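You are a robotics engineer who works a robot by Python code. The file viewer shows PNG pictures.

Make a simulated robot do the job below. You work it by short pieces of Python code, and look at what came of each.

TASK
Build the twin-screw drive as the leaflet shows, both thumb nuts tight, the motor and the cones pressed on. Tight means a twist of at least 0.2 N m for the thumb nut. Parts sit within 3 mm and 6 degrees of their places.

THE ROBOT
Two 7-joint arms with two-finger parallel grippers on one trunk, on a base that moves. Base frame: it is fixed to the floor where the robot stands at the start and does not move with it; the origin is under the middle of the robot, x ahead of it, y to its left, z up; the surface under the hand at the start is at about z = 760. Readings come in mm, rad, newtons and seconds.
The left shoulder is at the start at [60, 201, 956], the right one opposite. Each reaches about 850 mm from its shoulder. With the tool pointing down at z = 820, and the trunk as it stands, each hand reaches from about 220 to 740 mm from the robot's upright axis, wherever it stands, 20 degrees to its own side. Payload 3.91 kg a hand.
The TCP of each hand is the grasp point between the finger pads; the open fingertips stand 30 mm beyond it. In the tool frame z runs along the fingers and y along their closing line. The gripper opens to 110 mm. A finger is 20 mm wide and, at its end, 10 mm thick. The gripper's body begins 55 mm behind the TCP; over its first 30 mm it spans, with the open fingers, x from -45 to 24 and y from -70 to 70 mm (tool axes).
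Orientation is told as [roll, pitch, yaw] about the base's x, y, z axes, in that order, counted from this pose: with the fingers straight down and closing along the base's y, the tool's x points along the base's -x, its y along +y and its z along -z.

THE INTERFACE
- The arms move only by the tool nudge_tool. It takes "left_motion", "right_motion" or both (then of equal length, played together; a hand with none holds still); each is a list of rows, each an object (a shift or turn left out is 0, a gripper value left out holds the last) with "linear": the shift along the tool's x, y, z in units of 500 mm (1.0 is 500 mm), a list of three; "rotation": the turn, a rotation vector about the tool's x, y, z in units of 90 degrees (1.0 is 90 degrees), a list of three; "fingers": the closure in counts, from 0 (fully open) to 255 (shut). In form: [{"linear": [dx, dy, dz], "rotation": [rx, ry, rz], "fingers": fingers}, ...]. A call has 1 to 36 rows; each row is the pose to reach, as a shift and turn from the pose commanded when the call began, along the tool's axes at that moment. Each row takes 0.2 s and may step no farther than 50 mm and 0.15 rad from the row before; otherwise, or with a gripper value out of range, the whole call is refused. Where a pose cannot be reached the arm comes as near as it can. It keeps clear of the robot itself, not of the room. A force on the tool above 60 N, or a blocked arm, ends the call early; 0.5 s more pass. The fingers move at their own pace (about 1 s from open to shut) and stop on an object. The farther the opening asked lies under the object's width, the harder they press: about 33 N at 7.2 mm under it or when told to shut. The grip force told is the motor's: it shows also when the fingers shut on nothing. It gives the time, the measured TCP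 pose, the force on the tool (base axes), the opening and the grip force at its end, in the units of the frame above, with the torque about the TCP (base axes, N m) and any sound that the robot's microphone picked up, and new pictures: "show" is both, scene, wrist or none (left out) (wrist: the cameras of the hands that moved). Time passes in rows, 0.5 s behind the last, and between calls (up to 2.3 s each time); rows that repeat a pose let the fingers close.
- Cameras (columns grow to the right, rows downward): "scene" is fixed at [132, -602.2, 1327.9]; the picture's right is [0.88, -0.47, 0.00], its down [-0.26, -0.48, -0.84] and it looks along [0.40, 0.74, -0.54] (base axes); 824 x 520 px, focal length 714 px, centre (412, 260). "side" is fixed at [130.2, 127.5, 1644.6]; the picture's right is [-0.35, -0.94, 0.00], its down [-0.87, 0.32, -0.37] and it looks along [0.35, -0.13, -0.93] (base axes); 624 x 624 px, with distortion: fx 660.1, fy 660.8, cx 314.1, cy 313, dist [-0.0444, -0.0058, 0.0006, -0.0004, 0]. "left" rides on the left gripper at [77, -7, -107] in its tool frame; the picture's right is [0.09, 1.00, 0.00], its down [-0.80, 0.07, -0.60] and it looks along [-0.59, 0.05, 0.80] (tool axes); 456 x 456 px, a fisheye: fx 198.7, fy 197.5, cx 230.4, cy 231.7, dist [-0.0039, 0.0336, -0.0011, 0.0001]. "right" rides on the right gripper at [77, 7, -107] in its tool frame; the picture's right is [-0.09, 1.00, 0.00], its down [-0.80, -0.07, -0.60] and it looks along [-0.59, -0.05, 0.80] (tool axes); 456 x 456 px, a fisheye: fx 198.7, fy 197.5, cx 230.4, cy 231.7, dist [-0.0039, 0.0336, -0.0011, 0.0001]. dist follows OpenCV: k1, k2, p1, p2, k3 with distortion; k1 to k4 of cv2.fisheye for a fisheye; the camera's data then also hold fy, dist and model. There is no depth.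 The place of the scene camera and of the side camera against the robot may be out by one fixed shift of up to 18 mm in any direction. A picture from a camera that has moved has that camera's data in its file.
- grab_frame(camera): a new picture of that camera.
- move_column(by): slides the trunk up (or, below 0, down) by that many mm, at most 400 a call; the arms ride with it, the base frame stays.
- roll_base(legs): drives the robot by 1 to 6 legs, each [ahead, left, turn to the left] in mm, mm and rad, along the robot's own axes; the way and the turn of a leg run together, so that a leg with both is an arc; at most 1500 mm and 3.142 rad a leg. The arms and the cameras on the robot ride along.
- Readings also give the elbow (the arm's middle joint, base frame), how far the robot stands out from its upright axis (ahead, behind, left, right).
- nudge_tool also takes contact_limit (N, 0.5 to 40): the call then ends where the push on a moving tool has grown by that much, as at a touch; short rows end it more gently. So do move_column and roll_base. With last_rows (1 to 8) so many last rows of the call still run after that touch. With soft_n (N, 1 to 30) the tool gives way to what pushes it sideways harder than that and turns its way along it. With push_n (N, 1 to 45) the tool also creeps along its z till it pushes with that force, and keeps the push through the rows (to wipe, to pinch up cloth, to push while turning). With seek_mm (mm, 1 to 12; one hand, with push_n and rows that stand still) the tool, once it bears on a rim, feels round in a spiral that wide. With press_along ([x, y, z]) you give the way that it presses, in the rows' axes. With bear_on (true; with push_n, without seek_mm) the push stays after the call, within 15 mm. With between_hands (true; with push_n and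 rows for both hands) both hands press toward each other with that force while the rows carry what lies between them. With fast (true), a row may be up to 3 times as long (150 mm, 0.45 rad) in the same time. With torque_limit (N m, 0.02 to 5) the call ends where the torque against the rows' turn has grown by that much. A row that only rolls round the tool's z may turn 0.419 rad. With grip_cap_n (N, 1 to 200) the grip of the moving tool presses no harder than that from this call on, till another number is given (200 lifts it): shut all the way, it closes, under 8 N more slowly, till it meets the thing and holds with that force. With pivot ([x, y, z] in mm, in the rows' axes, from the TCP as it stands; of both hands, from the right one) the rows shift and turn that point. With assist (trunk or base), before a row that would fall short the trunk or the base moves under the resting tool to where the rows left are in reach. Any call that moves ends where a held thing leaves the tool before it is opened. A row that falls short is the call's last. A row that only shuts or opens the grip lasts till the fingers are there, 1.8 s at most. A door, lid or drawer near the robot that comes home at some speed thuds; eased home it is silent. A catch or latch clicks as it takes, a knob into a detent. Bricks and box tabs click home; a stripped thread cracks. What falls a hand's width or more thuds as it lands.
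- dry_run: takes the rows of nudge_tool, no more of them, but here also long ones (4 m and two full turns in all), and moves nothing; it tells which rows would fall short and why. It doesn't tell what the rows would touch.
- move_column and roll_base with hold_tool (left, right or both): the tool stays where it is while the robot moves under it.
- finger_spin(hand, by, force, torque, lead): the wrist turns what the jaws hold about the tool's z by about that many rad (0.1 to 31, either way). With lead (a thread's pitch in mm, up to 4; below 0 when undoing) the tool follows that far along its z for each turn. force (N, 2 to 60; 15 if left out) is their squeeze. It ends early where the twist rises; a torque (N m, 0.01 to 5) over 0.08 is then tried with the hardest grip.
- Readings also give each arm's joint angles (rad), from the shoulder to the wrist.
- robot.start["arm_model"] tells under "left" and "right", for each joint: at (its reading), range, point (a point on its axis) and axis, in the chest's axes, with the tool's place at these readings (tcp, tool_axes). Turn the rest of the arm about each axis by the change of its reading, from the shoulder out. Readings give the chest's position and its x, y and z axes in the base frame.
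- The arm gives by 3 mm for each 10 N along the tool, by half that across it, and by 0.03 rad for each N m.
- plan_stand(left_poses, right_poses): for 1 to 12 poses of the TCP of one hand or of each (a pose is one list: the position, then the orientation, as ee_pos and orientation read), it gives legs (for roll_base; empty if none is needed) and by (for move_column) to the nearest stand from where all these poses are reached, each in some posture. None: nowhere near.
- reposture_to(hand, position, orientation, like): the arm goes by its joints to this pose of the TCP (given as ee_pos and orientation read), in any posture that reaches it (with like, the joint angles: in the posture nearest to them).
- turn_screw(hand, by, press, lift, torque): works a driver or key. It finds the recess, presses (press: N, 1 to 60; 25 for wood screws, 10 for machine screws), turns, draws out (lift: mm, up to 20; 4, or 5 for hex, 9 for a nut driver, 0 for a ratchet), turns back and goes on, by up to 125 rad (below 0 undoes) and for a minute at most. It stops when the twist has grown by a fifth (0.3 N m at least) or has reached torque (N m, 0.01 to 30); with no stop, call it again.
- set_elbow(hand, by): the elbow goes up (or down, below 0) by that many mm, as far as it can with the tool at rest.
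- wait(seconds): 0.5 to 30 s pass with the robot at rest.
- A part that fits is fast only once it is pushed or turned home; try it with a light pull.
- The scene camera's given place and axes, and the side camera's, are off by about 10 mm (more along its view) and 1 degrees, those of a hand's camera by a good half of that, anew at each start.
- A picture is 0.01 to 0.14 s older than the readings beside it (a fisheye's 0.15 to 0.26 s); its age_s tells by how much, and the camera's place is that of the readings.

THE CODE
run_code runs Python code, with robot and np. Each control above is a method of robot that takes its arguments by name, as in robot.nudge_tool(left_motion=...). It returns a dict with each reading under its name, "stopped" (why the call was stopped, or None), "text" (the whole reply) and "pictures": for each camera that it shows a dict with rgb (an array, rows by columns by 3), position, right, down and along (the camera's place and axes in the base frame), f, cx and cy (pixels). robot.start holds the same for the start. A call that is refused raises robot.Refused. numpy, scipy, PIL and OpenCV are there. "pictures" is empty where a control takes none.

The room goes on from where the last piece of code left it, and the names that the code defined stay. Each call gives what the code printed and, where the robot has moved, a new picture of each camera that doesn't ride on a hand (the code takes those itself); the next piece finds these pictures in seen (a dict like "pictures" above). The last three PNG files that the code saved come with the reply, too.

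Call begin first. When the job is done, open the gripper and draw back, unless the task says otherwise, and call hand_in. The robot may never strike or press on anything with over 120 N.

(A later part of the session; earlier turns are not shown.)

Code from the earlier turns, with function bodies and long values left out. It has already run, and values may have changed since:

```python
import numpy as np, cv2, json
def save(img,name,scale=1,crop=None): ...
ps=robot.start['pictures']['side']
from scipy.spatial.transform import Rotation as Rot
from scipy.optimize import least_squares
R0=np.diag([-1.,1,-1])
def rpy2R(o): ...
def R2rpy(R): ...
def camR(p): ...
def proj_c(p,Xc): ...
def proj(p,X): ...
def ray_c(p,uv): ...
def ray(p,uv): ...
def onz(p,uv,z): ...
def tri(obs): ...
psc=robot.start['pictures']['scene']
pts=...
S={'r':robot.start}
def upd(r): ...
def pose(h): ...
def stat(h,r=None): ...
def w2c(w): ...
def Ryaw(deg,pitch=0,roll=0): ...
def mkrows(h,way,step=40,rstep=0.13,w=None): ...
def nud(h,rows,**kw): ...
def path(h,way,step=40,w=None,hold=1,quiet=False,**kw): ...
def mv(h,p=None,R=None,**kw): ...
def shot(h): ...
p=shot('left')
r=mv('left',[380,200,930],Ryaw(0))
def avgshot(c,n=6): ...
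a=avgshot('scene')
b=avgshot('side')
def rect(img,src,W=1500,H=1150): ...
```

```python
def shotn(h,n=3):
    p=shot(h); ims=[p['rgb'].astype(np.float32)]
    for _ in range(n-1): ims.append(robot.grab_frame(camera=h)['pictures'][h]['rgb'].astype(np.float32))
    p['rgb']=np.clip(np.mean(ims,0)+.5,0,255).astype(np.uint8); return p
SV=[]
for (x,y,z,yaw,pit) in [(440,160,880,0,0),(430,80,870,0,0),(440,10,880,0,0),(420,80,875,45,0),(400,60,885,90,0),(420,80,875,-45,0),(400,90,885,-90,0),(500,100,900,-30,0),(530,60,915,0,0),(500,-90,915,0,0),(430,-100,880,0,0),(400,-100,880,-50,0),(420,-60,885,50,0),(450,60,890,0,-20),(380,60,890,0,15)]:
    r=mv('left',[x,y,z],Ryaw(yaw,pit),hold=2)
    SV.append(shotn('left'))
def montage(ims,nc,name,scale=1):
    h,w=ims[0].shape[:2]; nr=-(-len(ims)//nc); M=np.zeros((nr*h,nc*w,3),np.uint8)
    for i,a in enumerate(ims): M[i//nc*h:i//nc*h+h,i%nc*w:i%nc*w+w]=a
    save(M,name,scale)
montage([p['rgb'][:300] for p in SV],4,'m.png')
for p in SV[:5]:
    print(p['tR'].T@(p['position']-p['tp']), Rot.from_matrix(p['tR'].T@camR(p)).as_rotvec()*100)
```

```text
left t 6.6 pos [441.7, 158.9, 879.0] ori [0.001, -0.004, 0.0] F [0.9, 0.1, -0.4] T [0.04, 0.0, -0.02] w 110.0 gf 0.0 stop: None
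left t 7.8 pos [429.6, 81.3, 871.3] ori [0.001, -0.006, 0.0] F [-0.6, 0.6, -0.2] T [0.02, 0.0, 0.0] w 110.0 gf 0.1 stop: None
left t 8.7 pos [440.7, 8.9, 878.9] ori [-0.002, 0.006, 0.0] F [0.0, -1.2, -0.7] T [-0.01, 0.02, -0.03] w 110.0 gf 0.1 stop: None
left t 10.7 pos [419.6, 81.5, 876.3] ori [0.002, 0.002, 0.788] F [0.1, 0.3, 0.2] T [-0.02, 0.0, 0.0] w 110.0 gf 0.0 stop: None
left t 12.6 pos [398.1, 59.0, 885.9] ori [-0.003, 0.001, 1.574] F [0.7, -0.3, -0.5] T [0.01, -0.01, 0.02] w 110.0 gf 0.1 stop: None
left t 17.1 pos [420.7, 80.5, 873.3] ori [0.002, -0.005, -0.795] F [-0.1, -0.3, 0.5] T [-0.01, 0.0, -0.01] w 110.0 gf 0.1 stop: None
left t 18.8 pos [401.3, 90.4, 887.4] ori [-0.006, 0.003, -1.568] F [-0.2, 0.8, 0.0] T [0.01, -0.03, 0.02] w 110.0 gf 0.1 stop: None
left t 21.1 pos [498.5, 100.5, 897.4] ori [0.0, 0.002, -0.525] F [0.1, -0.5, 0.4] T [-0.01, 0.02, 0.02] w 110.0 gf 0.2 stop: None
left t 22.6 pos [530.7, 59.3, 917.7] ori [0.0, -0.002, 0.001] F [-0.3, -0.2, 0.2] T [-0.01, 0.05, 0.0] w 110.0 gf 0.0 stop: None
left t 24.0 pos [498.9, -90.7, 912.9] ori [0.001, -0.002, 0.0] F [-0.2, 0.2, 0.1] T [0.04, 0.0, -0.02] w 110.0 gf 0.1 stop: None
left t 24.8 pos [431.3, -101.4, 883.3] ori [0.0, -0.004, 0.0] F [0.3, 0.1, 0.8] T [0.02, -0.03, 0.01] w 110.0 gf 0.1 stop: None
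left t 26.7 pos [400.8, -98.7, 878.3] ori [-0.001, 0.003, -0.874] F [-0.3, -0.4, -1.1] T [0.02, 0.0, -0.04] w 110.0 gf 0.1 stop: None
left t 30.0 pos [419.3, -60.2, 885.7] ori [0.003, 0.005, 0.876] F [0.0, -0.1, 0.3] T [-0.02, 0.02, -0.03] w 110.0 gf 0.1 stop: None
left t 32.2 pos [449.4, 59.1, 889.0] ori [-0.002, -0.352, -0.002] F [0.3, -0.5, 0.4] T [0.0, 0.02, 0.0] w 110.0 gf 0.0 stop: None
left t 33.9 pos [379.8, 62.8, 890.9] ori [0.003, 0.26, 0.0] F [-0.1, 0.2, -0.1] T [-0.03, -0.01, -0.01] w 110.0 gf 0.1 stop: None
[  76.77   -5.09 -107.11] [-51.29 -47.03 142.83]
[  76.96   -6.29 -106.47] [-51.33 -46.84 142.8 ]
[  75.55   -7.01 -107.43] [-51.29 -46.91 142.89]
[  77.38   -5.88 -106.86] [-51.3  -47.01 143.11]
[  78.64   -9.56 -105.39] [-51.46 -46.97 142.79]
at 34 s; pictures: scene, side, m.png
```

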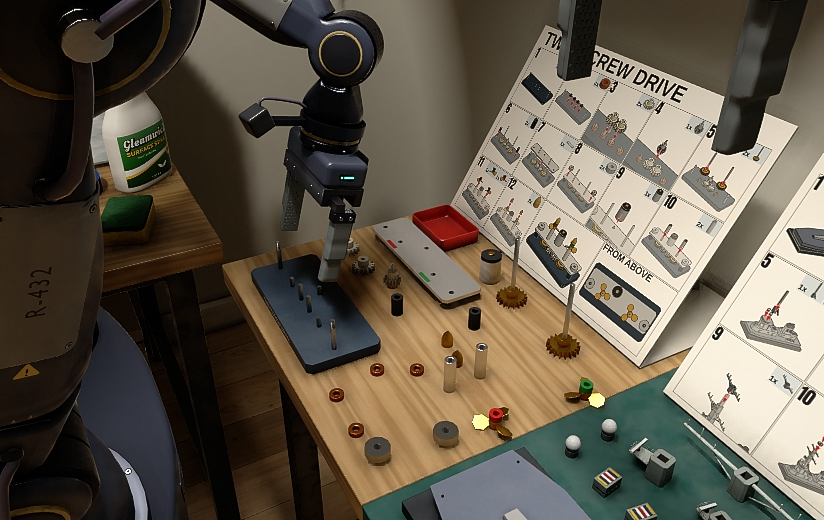

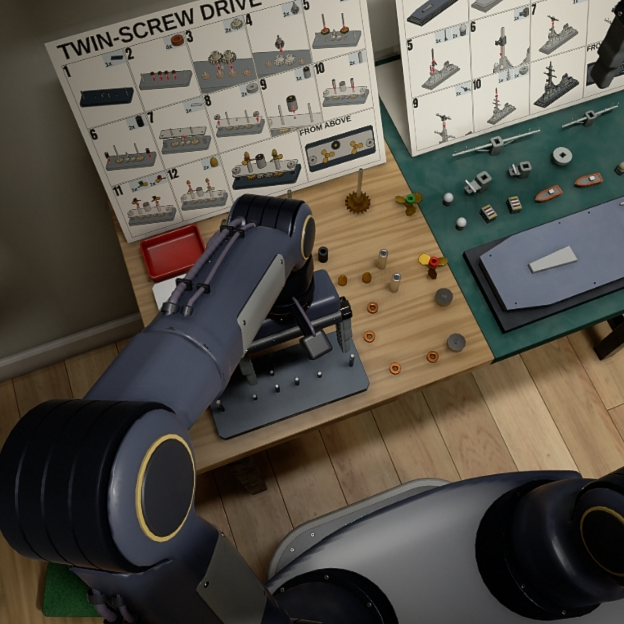

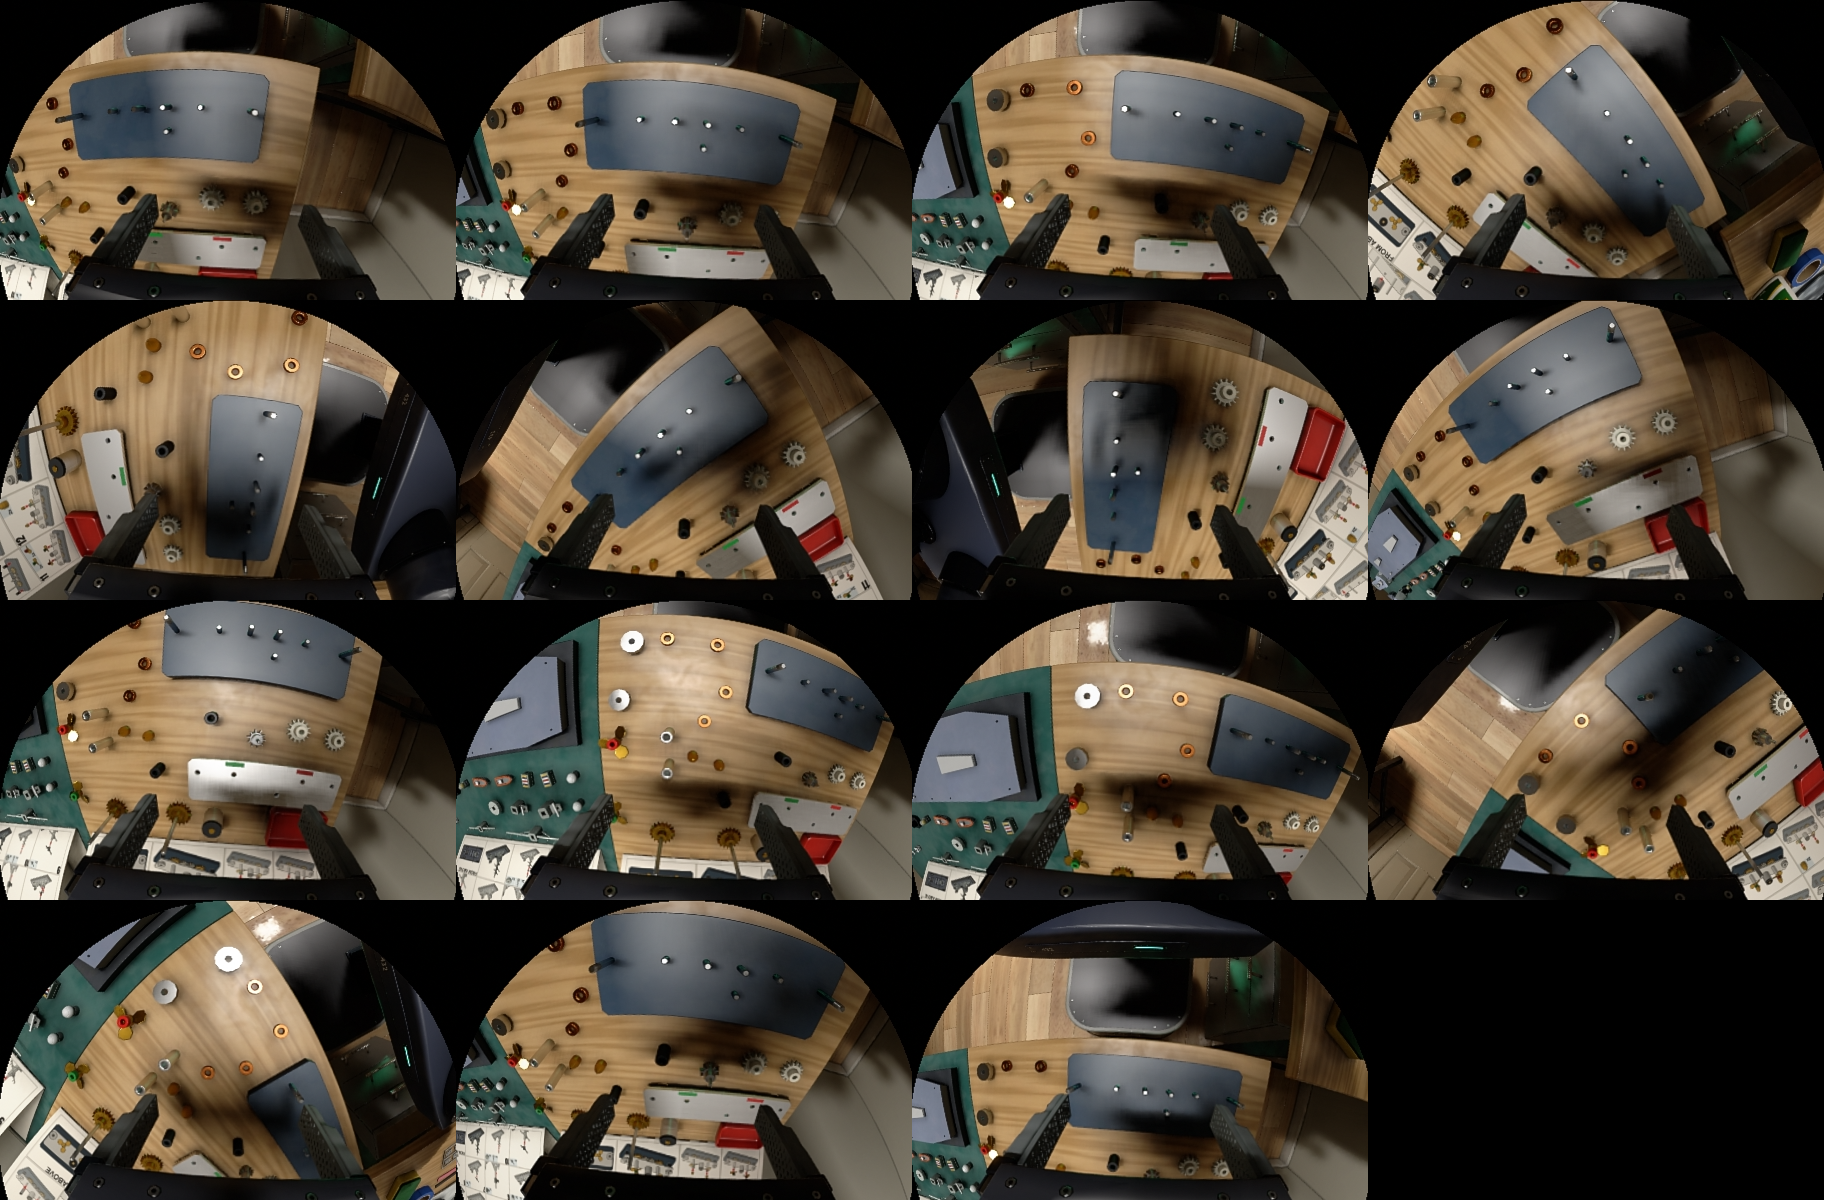

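```python
T=[(440,160,880,0,0),(430,80,870,0,0),(440,10,880,0,0),(420,80,875,45,0),(400,60,885,90,0),(420,80,875,-45,0),(400,90,885,-90,0),(500,100,900,-30,0),(530,60,915,0,0),(500,-90,915,0,0),(430,-100,880,0,0),(400,-100,880,-50,0),(420,-60,885,50,0),(450,60,890,0,-20),(380,60,890,0,15)]
Rtc0=Rot.from_matrix([p['tR'].T@camR(p) for p in SV]).mean().as_matrix(); ttc0=np.array([77,-7,-107.])
print(Rtc0)
cp,cR=None,None
for i,(p,t) in enumerate(zip(SV,T)):
    Rc=camR(p)@Rtc0.T; pc=p['position']-Rc@ttc0
    if i==0: cp,cR=pc.copy(),Rc.copy()
    else:
        q=SV[i-1]; d=q['tR'].T@(np.array(t[:3])-q['tp']); cp=cp+cR@d; cR=cR@q['tR'].T@Ryaw(t[3],t[4])
    print(i,'read-cam',p['tp']-pc,'cmd-cam',cp-pc,'cmd-read',cp-p['tp'],'| rot mrad',Rot.from_matrix(p['tR']@Rc.T).as_rotvec()*1e3,Rot.from_matrix(cR@Rc.T).as_rotvec()*1e3)
for k in range(3):
    p=shot('left'); print(p['position'],p['along']*100,p['age_s'])
for k in range(4):
    r=upd(robot.wait(seconds=0.5)); p=shot('left'); print(r['left_ee_pos'],r['left_orientation'],r['left_joint angles'],p['position'],p['along']*100)
```

```text
[[ 0.09 -0.8  -0.59]
 [ 1.    0.07  0.05]
 [-0.   -0.59  0.8 ]]
0 read-cam [-0.15 -1.71 -0.05] cmd-cam [0. 0. 0.] cmd-read [0.15 1.71 0.05] | rot mrad [ 1.21 -0.8   0.86] [0. 0. 0.]
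1 read-cam [ 0.15 -0.7   0.67] cmd-cam [ 0.62 -0.29 -0.48] cmd-read [ 0.47  0.41 -1.15] | rot mrad [ 0.05 -1.75 -0.01] [-2.16  5.05 -0.87]
2 read-cam [-1.29  0.14 -0.3 ] cmd-cam [-1.52  1.66 -0.27] cmd-read [-0.23  1.52  0.04] | rot mrad [ 0.39 -1.6   1.08] [ 0.18 -0.79  0.21]
3 read-cam [ 0.93 -0.26  0.23] cmd-cam [ 1.16 -0.22 -1.03] cmd-read [ 0.23  0.04 -1.26] | rot mrad [ 0.94 -0.7   3.38] [ 0.73 -2.73 -0.09]
4 read-cam [-2.57  1.64  1.6 ] cmd-cam [-0.53  2.75 -0.59] cmd-read [ 2.04  1.11 -2.2 ] | rot mrad [ 0.08 -0.18  0.15] [ 0.88  0.79 -6.53]
5 read-cam [-0.14 -0.72 -0.99] cmd-cam [ 1.33 -0.24 -1.49] cmd-read [ 1.47  0.47 -0.5 ] | rot mrad [ 0.47 -2.29 -2.74] [3.43 3.62 0.19]
6 read-cam [-0.04 -0.05  2.14] cmd-cam [ 0.17 -0.08 -0.61] cmd-read [ 0.21 -0.02 -2.75] | rot mrad [ 1.76 -0.76 -0.57] [ 1.73 -0.86 -0.45]
7 read-cam [-2.46  0.16 -1.34] cmd-cam [-0.76 -0.35 -1.48] cmd-read [ 1.71 -0.51 -0.14] | rot mrad [-1.05  0.38 -2.2 ] [-2.08 -1.46 -0.68]
8 read-cam [0.29 1.05 1.38] cmd-cam [ 1.32  1.3  -1.36] cmd-read [ 1.04  0.25 -2.74] | rot mrad [-0.5  -1.78 -0.27] [-1.52 -1.62  0.25]
9 read-cam [-0.4   0.06 -0.22] cmd-cam [ 1.81  1.   -0.7 ] cmd-read [ 2.21  0.93 -0.48] | rot mrad [-0.32  0.7   1.36] [-2.35  2.86  1.87]
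10 read-cam [ 0.49 -0.42  0.3 ] cmd-cam [ 1.33  1.81 -3.32] cmd-read [ 0.85  2.23 -3.62] | rot mrad [-0.04 -0.1  -0.22] [-2.07  6.06  0.29]
11 read-cam [-0.36 -2.41  1.1 ] cmd-cam [-0.33 -1.5  -0.62] cmd-read [ 0.03  0.91 -1.73] | rot mrad [0.51 0.14 0.93] [-3.17  3.61  2.78]
12 read-cam [-0.41  0.34  2.39] cmd-cam [ 0.26  1.51 -0.24] cmd-read [ 0.68  1.17 -2.63] | rot mrad [-1.45  1.81 -1.77] [-3.22 -0.23 -3.24]
13 read-cam [-0.98 -0.94  0.51] cmd-cam [ 0.47  1.09 -1.28] cmd-read [ 1.44  2.03 -1.78] | rot mrad [-1.56  2.61 -0.56] [-1.45  3.5   0.66]
14 read-cam [-0.73 -0.27  0.32] cmd-cam [ 0.92 -1.12 -2.3 ] cmd-read [ 1.64 -0.85 -2.62] | rot mrad [-1.36  0.92  0.39] [-4.15  3.61  2.38]
[ 333.5   55.6 1013.7] [ 36.63   5.69 -92.88] 0.228
[ 333.5   55.6 1013.7] [ 36.63   5.69 -92.88] 0.228
[ 333.5   55.6 1013.7] [ 36.63   5.69 -92.88] 0.228
[380.0, 62.8, 890.8] [0.005, 0.258, 0.0] [-0.44, 0.557, 0.007, 1.747, -0.209, 1.236, 0.6] [ 333.6   55.6 1013.6] [ 36.7    5.71 -92.85]
[380.0, 62.8, 890.9] [0.005, 0.258, 0.0] [-0.44, 0.557, 0.007, 1.747, -0.209, 1.236, 0.602] [ 333.6   55.6 1013.6] [ 36.71   5.71 -92.84]
[380.0, 62.8, 890.9] [0.005, 0.258, 0.0] [-0.44, 0.557, 0.007, 1.747, -0.209, 1.236, 0.602] [ 333.6   55.6 1013.6] [ 36.72   5.71 -92.84]
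[380.0, 62.8, 890.9] [0.005, 0.258, 0.0] [-0.44, 0.557, 0.007, 1.747, -0.209, 1.236, 0.602] [ 333.6   55.6 1013.6] [ 36.72   5.71 -92.84]
at 36 s; pictures: scene, side
```

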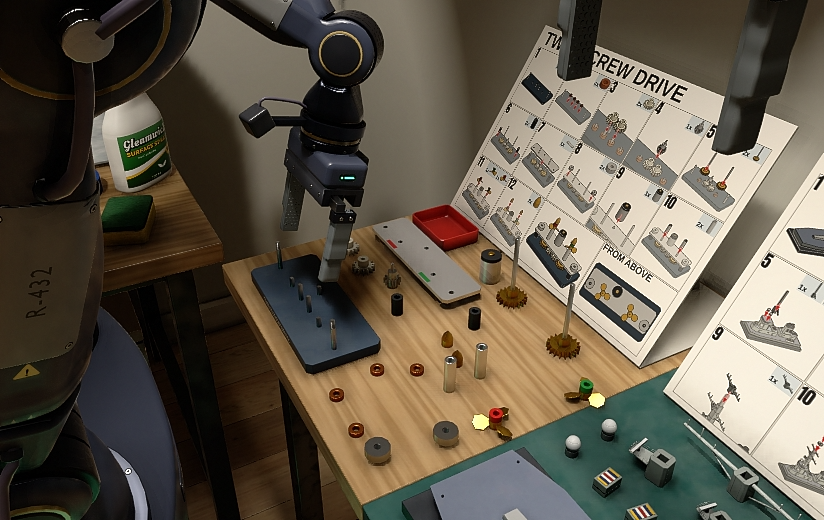

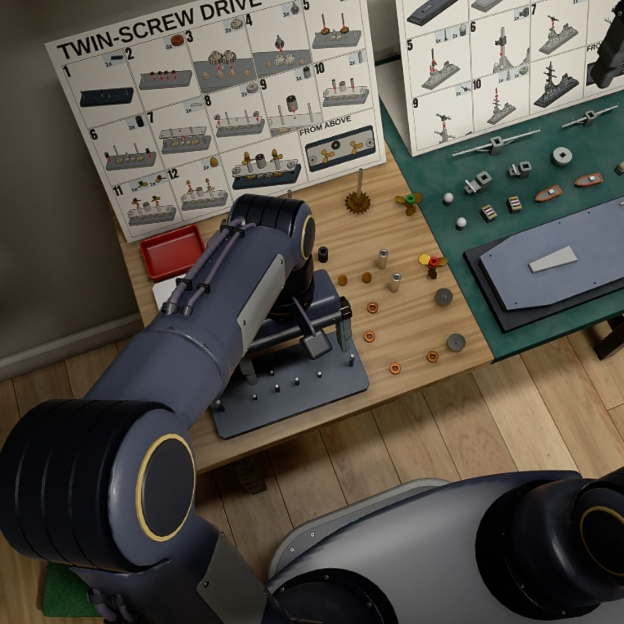

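```python
def ortho(p,c,half,res=0.25,hy=None):
    hy=hy or half
    nx=int(round(2*half/res))+1; ny=int(round(2*hy/res))+1
    xs=c[0]+half-np.arange(nx)*res; ys=c[1]+hy-np.arange(ny)*res
    X,Y=np.meshgrid(xs,ys,indexing='ij'); P=np.c_[X.ravel(),Y.ravel(),np.full(X.size,c[2])]
    uv=proj(p,P).astype(np.float32).reshape(nx,ny,2)
    return cv2.remap(p['rgb'],uv[...,0],uv[...,1],cv2.INTER_CUBIC)
def grid(img,c,half,res,hy=None,step=50):
    hy=hy or half; img=img.copy()
    for x in np.arange(np.ceil((c[0]-half)/step)*step,c[0]+half+.01,step):
        v=int(round((c[0]+half-x)/res)); cv2.line(img,(0,v),(12,v),(0,255,255),1); cv2.putText(img,'%d'%x,(14,v+4),0,.4,(0,255,255),1)
        for y in np.arange(np.ceil((c[1]-hy)/step)*step,c[1]+hy+.01,step):
            u=int(round((c[1]+hy-y)/res)); cv2.drawMarker(img,(u,v),(0,255,255),cv2.MARKER_CROSS,5,1)
    for y in np.arange(np.ceil((c[1]-hy)/step)*step,c[1]+hy+.01,step):
        u=int(round((c[1]+hy-y)/res)); cv2.putText(img,'%d'%y,(u-10,12),0,.4,(0,255,255),1)
    return img
c=(470,20,765)
ims=[grid(ortho(SV[i],c,180,.5,230),c,180,.5,230) for i in (1,4,8,9)]
montage(ims,2,'m.png')
```

```text
at 36 s; pictures: m.png
```

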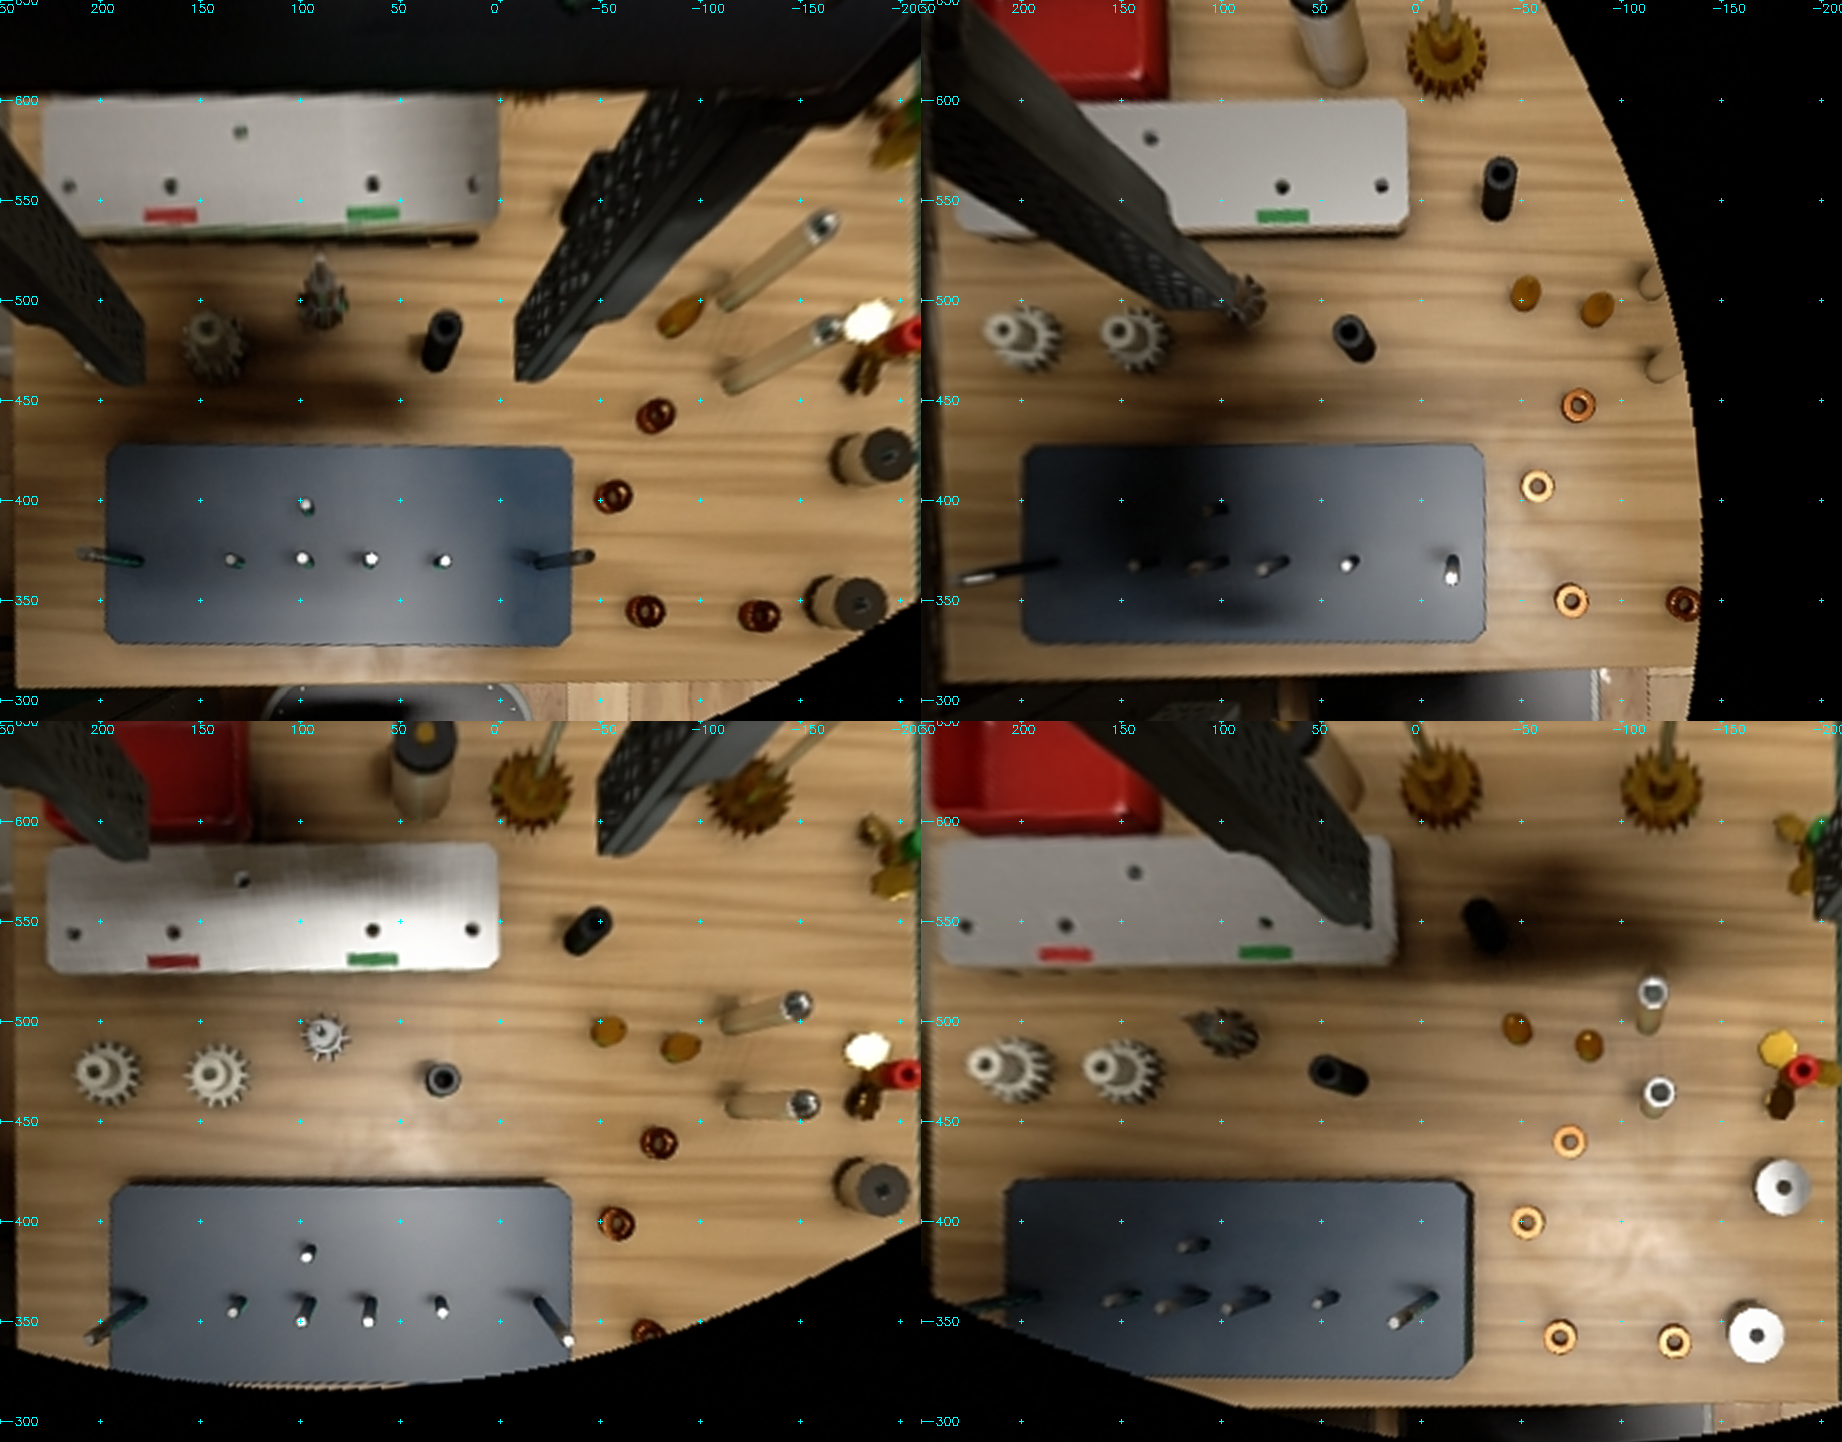

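```python
man={1:dict(h1=(69,187),h2=(171,186),h3=(240,132),h4=(373,184),h5=(474,184),p1=(231,559),p2=(302,558),p3=(371,558),p4=(445,561),p5=(305,504),sL=(83,553),sR=(587,556),wA=(646,611),wB=(762,616),wC=(615,496),wD=(657,414),b1=(446,326),n1=(861,604),n2=(889,454),g2=(207,327),t1=(825,329),t2=(822,225)),
4:dict(h3=(1151,138),h4=(1283,187),h5=(1382,185),p4=(1347,565),sR=(1451,577),wA=(1571,601),wB=(1684,604),wC=(1537,486),wD=(1578,405),b1=(1349,331),b2=(1500,173),g1=(1000,330),g2=(1117,330)),
8:dict(h1=(74,934),h2=(174,933),h3=(242,880),h4=(373,930),h5=(472,930),p1=(233,1311),p2=(301,1321),p3=(368,1321),p4=(442,1312),p5=(306,1254),sL=(92,1339),sR=(568,1340),wC=(617,1223),wD=(660,1142),b1=(443,1079),b2=(597,922),g1=(95,1072),g2=(210,1074),n2=(882,1189),t1=(803,1104),t2=(797,1004)),
9:dict(h1=(966,926),h2=(1066,926),h3=(1135,873),h4=(1266,923),p4=(1319,1304),sR=(1395,1323),wA=(1560,1337),wB=(1674,1341),wC=(1527,1222),wD=(1570,1141),n1=(1757,1335),n2=(1783,1187),t1=(1659,1092),t2=(1653,991),b1=(1325,1071),g1=(985,1063),g2=(1104,1067))}
OBS=[]
for i,d in man.items():
    for k,(u,v) in d.items():
        u%=921; v%=721
        OBS.append((i,k,proj(SV[i],[650-v*.5,250-u*.5,765])[0]))
# nominal camera -> tool
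def implied(p):
    Rc=camR(p)@Rtc0.T; return np.array(p['position'])-Rc@ttc0,Rc
HE=np.zeros(6)
def setcam(p,pos,R):
    q=dict(p); q['position']=pos; q['right'],q['down'],q['along']=R.T; return q
def corr(p,he=None,d=None):
    he=HE if he is None else he
    tp,tR=implied(p)
    if d is not None: tp=tp+d[:3]; tR=Rot.from_rotvec(d[3:]*1e-3).as_matrix()@tR
    q=setcam(p,tp+tR@(ttc0+he[:3]),tR@Rot.from_rotvec(he[3:]*1e-3).as_matrix()@Rtc0); q['ip'],q['iR']=tp,tR
    return q
def BA(views,obs,free=None,sig=0.3,F0=None):
    names=sorted({k for _,k,_ in obs}); vi=sorted({i for i,_,_ in obs})
    X0=np.array([F0[n] if F0 and n in F0 else tri([(corr(views[i]),uv) for i,k,uv in obs if k==n])[0] for n in names])
    by={i:([names.index(k) for j,k,_ in obs if j==i],np.array([uv for j,_,uv in obs if j==i])) for i in vi}
    def un(x): return x[:6],x[6:6+3*len(names)].reshape(-1,3),(x[6+3*len(names):].reshape(-1,6) if free else None)
    def f(x):
        he,X,D=un(x); res=[he/np.array([5,5,5,15,15,15.])]
        for a,i in enumerate(vi):
            q=corr(views[i],he,D[a] if free else None); e=(proj(q,X[by[i][0]])-by[i][1]).ravel()/sig
            res.append(np.sign(e)*np.sqrt(2*4*(np.sqrt(1+e*e/4)-1)))
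        if free: res.append((D/np.array([free[0]]*3+[free[1]]*3)).ravel())
        return np.concatenate(res)
    x0=np.r_[HE,X0.ravel(),np.zeros(6*len(vi)) if free else []]
    s=least_squares(f,x0); he,X,D=un(s.x)
    cov=np.linalg.inv(s.jac.T@s.jac); err=[]
    for i,k,uv in obs: err.append(proj(corr(views[i],he,D[vi.index(i)] if free else None),X[names.index(k)])[0]-uv)
    err=np.array(err); print('rms px',np.sqrt((err**2).mean()),'median',np.median(np.hypot(*err.T)),'he',he,'+-',np.sqrt(np.diag(cov))[:6])
    return he,dict(zip(names,X)),(dict(zip(vi,D)) if free else None),err
HE,FT,_,err=BA(SV,OBS)
for k,v in FT.items(): print(k,v)
names=list(FT)
ims=[ortho(corr(SV[i]),FT[k],9,.25) for i in range(15) for k in names]
montage(ims,len(names),'m.png'); print(names)
```

```text
rms px 0.5431318465000401 median 0.6084044725745065 he [-5.    1.12 -2.03 -2.98  1.42  8.2 ] +- [0.5  0.37 4.98 1.38 2.14 0.79]
b1 [473.88  33.39 794.56]
b2 [540.47 -33.66 798.74]
g1 [478.57 191.65 789.12]
g2 [477.68 139.36 788.63]
h1 [542.94 202.03 787.4 ]
h2 [542.75 155.74 787.62]
h3 [566.86 124.45 786.94]
h4 [543.28  64.44 786.66]
h5 [542.16  19.06 787.68]
n1 [ 351.13 -161.93  780.25]
n2 [ 421.02 -174.61  781.13]
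p1 [372.74 126.25 800.31]
p2 [372.03  95.08 809.85]
p3 [371.78  67.41 809.46]
p4 [371.43  34.97 797.94]
p5 [396.44  95.08 796.53]
sL [372.92 171.13 828.28]
sR [370.91 -10.55 825.02]
t1 [ 461.49 -114.05  810.08]
t2 [ 502.7  -111.93  810.9 ]
wA [348.31 -67.88 771.8 ]
wB [ 346.08 -123.7   772.11]
wC [404.64 -52.26 773.51]
wD [444.06 -73.16 772.88]
['b1', 'b2', 'g1', 'g2', 'h1', 'h2', 'h3', 'h4', 'h5', 'n1', 'n2', 'p1', 'p2', 'p3', 'p4', 'p5', 'sL', 'sR', 't1', 't2', 'wA', 'wB', 'wC', 'wD']
at 36 s; pictures: m.png
```

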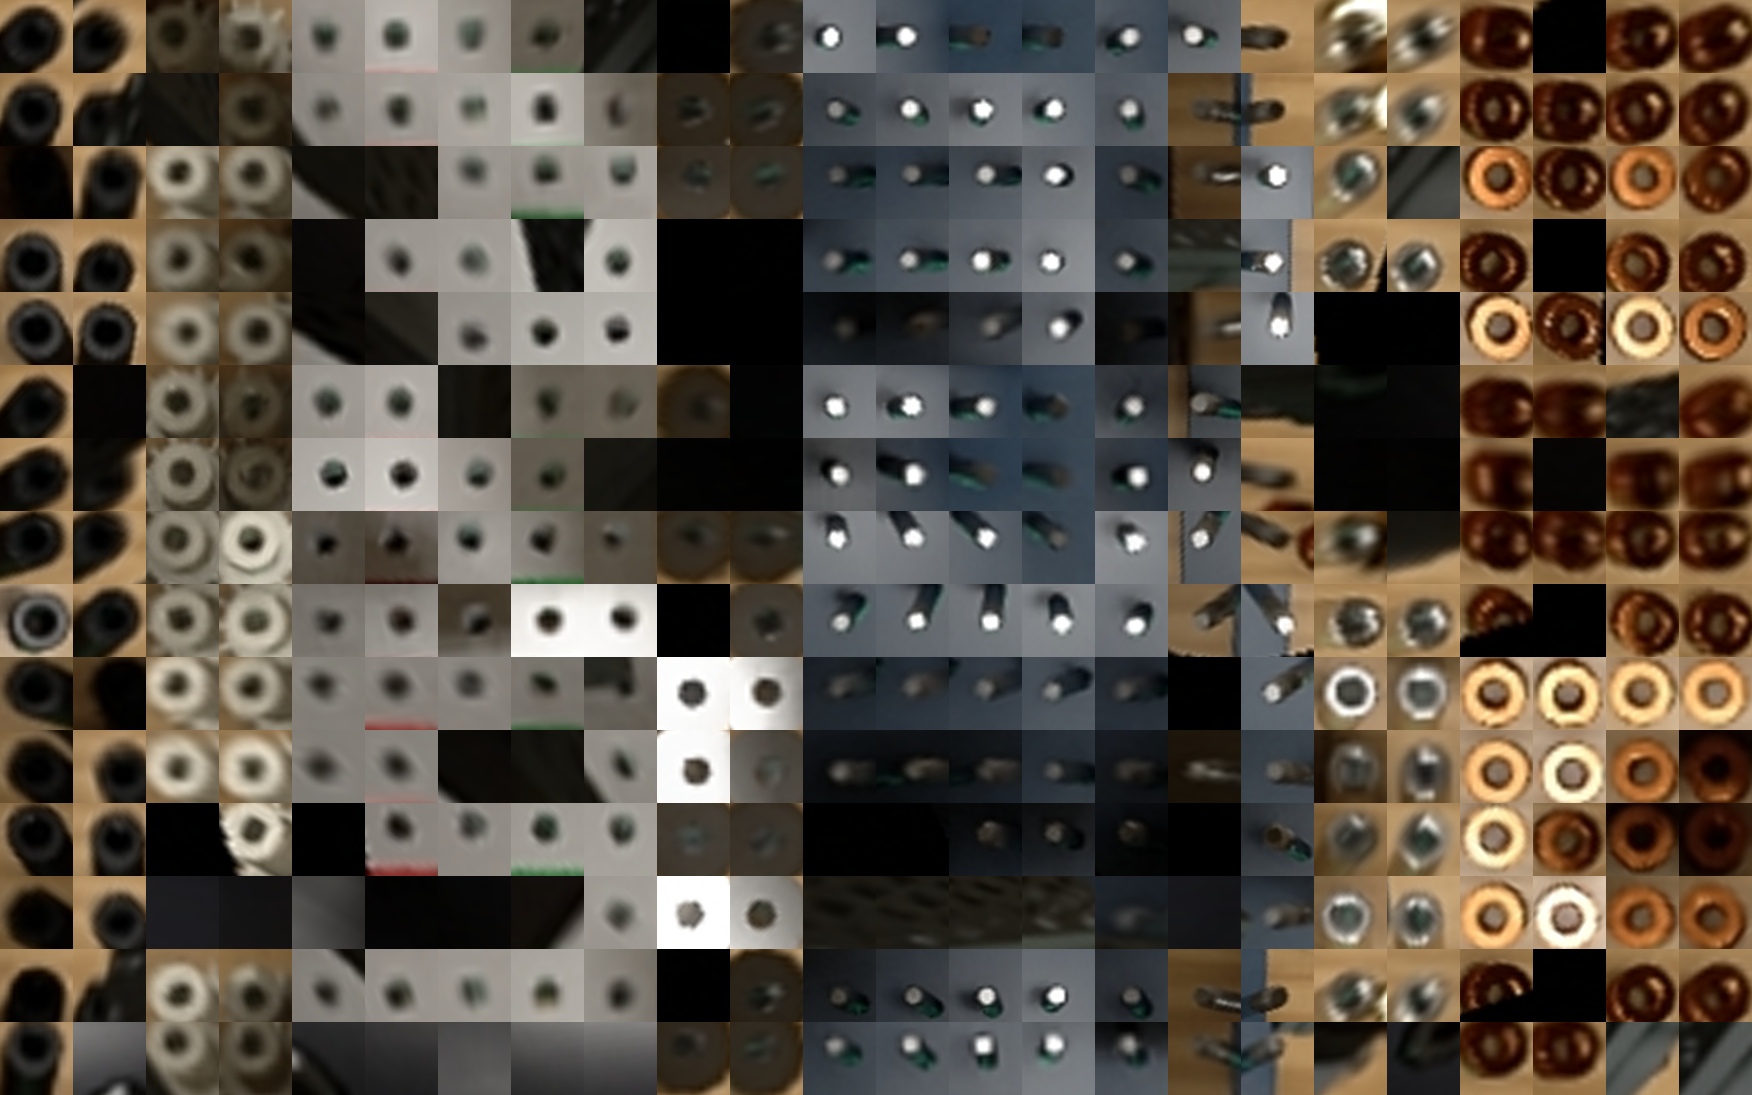

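```python
def templ(kind,res=.25):
    spec={'hole':([(2.9,0),(5.5,1)],5.5),'pin':([(2.4,1),(4.2,0)],4.2),'ring':([(3.2,.3),(6.3,1)],6.3),'tube':([(3.3,0),(5.5,1)],5.5),'sp':([(3.6,0),(5.8,1)],5.8)}[kind] if isinstance(kind,str) else kind
    prof,Rm=spec; n=int(np.ceil(Rm/res)); yy,xx=np.mgrid[-n:n+1,-n:n+1]*res; r=np.hypot(xx,yy)
    t=np.full(r.shape,float(prof[-1][1]))
    for rad,v in prof[::-1]: t=np.where(r<rad,v,t)
    return cv2.GaussianBlur(t.astype(np.float32),(0,0),.6/res),(r<=Rm).astype(np.float32)
def match(p,X,kind,search=2.5,res=.25):
    t,m=templ(kind,res); n=t.shape[0]//2; half=n*res+search
    o=ortho(p,X,half,res).astype(np.float32); g=o.mean(2)
    if g.max()<25: return None,0,0
    c=cv2.matchTemplate(g,t,cv2.TM_CCOEFF_NORMED,mask=m); c=np.nan_to_num(c,nan=-1,posinf=-1,neginf=-1)
    i,j=np.unravel_index(c.argmax(),c.shape)
    if i in(0,c.shape[0]-1) or j in (0,c.shape[1]-1): return None,0,0
    di=.5*(c[i-1,j]-c[i+1,j])/(c[i-1,j]-2*c[i,j]+c[i+1,j]); dj=.5*(c[i,j-1]-c[i,j+1])/(c[i,j-1]-2*c[i,j]+c[i,j+1])
    P=np.array([X[0]+half-(i+di+n)*res,X[1]+half-(j+dj+n)*res,X[2]])
    w=g[i:i+2*n+1,j:j+2*n+1][m>0]
    return P,float(c[i,j]),float(w.max()-w.min())
KIND={'h':'hole','g':'hole','n':'hole','p':'pin','s':'pin','w':'ring','t':'tube','b':'sp'}
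def autoobs(views,F,thr=.85):
    obs=[]
    for i,p in enumerate(views):
        q=corr(p)
        for k,X in F.items():
            P,sc,ct=match(q,X,KIND[k[0]])
            if P is None or sc<thr: continue
            if ct<(110 if k[0] in 'ps' else 45): continue
            d=(P-q['position']); 
            if -d[2]/np.linalg.norm(d)<np.cos(np.radians(48)): continue
            obs.append((i,k,proj(q,P)[0]))
    cnt={k:sum(1 for o in obs if o[1]==k) for k in F}
    return [o for o in obs if cnt[o[1]]>=2],cnt
for it in range(2):
    OBS,cnt=autoobs(SV,FT); print(len(OBS),cnt)
    HE,F1,_,err=BA(SV,OBS,F0=FT); 
    he2,F2,D,err2=BA(SV,OBS,free=(1.0,2.),sig=.15,F0=FT)
    FT.update(F2); HE=he2
for i,d in D.items(): print(i,d,'read-cam',SV[i]['tp']-implied(SV[i])[0],sum(1 for o in OBS if o[0]==i))
for k,v in F2.items(): print(k,v,F1[k])
```

```text
101 {'b1': 6, 'b2': 3, 'g1': 7, 'g2': 8, 'h1': 5, 'h2': 7, 'h3': 4, 'h4': 9, 'h5': 8, 'n1': 3, 'n2': 3, 'p1': 5, 'p2': 7, 'p3': 6, 'p4': 5, 'p5': 7, 'sL': 3, 'sR': 5, 't1': 1, 't2': 0, 'wA': 0, 'wB': 0, 'wC': 0, 'wD': 0}
rms px 0.6897878860464264 median 0.5665782769592623 he [-2.86  0.62  3.54 -2.64 -3.26 11.04] +- [0.35 0.3  1.53 1.22 1.53 0.81]
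rms px 0.12089385286114467 median 0.11351202218417293 he [-3.35  0.85  2.58 -2.04 -2.13  6.95] +- [0.53 0.52 3.13 1.45 1.47 3.14]
111 {'b1': 6, 'b2': 4, 'g1': 9, 'g2': 9, 'h1': 5, 'h2': 7, 'h3': 5, 'h4': 10, 'h5': 8, 'n1': 3, 'n2': 3, 'p1': 6, 'p2': 7, 'p3': 7, 'p4': 5, 'p5': 8, 'sL': 4, 'sR': 5, 't1': 1, 't2': 0, 'wA': 0, 'wB': 0, 'wC': 0, 'wD': 0}
rms px 0.6815878041417861 median 0.5338679274993309 he [-2.89  1.08  5.41 -0.53 -2.98 11.09] +- [0.31 0.26 0.6  1.05 1.39 0.75]
rms px 0.12724151999452574 median 0.10502476431248908 he [-3.37  1.03  6.22 -1.44 -1.7   8.75] +- [0.52 0.51 2.18 1.35 1.38 2.91]
0 [ 0.44 -0.38 -0.26  0.38  0.71  2.65] read-cam [-0.15 -1.71 -0.05] 8
1 [ 0.24 -0.24  0.42  0.02  0.79  2.2 ] read-cam [ 0.15 -0.7   0.67] 9
2 [-1.32 -0.12 -0.36  0.67  0.23  2.05] read-cam [-1.29  0.14 -0.3 ] 7
3 [ 1.11 -0.4   0.03  0.06 -0.92  5.09] read-cam [ 0.93 -0.26  0.23] 12
4 [-0.92  0.68  1.53 -0.8  -0.99 -6.98] read-cam [-2.57  1.64  1.6 ] 9
5 [ 1.69 -0.06 -0.02 -0.93  1.9   1.54] read-cam [-0.14 -0.72 -0.99] 11
6 [ 0.14  0.51  0.7  -1.2  -1.37  2.09] read-cam [-0.04 -0.05  2.14] 9
7 [-1.22 -0.24  0.5  -1.21 -1.47 -5.64] read-cam [-2.46  0.16 -1.34] 12
8 [ 0.99  1.12 -0.45 -0.08  0.28 -1.4 ] read-cam [0.29 1.05 1.38] 14
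9 [-0.44 -0.25 -1.01  1.12 -0.22  2.46] read-cam [-0.4   0.06 -0.22] 5
10 [ 0.49  0.53 -0.36  0.43 -0.3  -1.3 ] read-cam [ 0.49 -0.42  0.3 ] 3
11 [-0.23 -0.34 -0.95 -0.47  0.32  0.24] read-cam [-0.36 -2.41  1.1 ] 3
12 [-0.08 -0.57  0.71 -0.16 -0.33 -2.62] read-cam [-0.41  0.34  2.39] 4
13 [ 0.06  0.16 -0.15  1.28  0.6  -0.15] read-cam [-0.98 -0.94  0.51] 4
14 [-0.94 -0.4  -0.34 -0.2   0.4   0.1 ] read-cam [-0.73 -0.27  0.32] 1
b1 [473.68  33.21 785.44] [473.87  32.73 785.32]
b2 [543.46 -35.37 784.94] [544.05 -35.41 785.4 ]
g1 [479.39 193.41 779.32] [479.58 193.29 779.23]
g2 [477.81 140.17 779.06] [478.29 140.06 778.88]
h1 [542.84 202.42 778.56] [542.68 202.1  778.84]
h2 [543.08 156.55 778.47] [542.87 156.12 778.75]
h3 [566.95 124.63 778.67] [566.97 124.03 778.95]
h4 [543.25  64.47 778.48] [543.22  63.77 778.98]
h5 [542.74  18.66 778.71] [541.63  17.77 780.74]
n1 [ 349.26 -163.49  767.9 ] [ 348.98 -163.56  768.78]
n2 [ 420.27 -175.72  771.29] [ 419.75 -174.66  775.28]
p1 [371.97 127.22 790.41] [371.37 127.16 791.01]
p2 [371.44  95.11 800.08] [370.59  95.2  800.44]
p3 [371.11  67.08 800.07] [370.48  67.   800.55]
p4 [370.74  35.13 790.3 ] [370.34  34.95 790.06]
p5 [395.58  94.79 789.41] [394.91  94.77 789.86]
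sL [372.76 173.26 818.15] [372.03 173.96 815.34]
sR [370.22 -11.16 817.9 ] [370.8  -11.39 821.06]
at 36 s; pictures: none, as the robot has not moved
```

```python
CL=[]
r=mv('left',[470,80,900],Ryaw(0,-30),hold=1)
r=mv('left',[450,80,855],Ryaw(0,-40),hold=2,contact_limit=5)
CL.append(shotn('left')); save(CL[-1]['rgb'],'a.png',3,(0,0,456,300))
r=mv('left',[450,80,880],Ryaw(0,-40),hold=0)
r=mv('left',[550,130,880],Ryaw(0,-40),hold=0)
r=mv('left',[550,130,845],Ryaw(0,-40),hold=2,contact_limit=5)
CL.append(shotn('left')); save(CL[-1]['rgb'],'b.png',3,(0,0,456,300))
```

```text
left t 37.8 pos [470.3, 77.8, 899.3] ori [-0.002, -0.524, 0.004] F [0.0, 0.4, -0.8] T [0.03, 0.0, -0.01] w 110.0 gf 0.2 stop: None
left t 40.3 pos [449.9, 80.5, 855.5] ori [0.001, -0.697, 0.002] F [-0.6, 0.0, 0.0] T [0.0, -0.02, -0.02] w 110.0 gf 0.0 stop: None
left t 41.0 pos [449.6, 80.4, 879.4] ori [0.001, -0.691, -0.004] F [0.6, -0.3, -0.9] T [-0.01, 0.02, -0.04] w 110.0 gf 0.1 stop: None
left t 42.1 pos [550.3, 130.4, 881.8] ori [-0.008, -0.702, 0.003] F [-1.0, 0.2, -0.2] T [-0.02, -0.01, -0.02] w 110.0 gf 0.0 stop: None
left t 44.8 pos [549.8, 128.3, 842.5] ori [0.001, -0.694, 0.0] F [0.3, 0.8, 0.4] T [0.01, 0.02, -0.04] w 110.0 gf 0.1 stop: None
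at 45 s; pictures: scene, side, a.png, b.png
```

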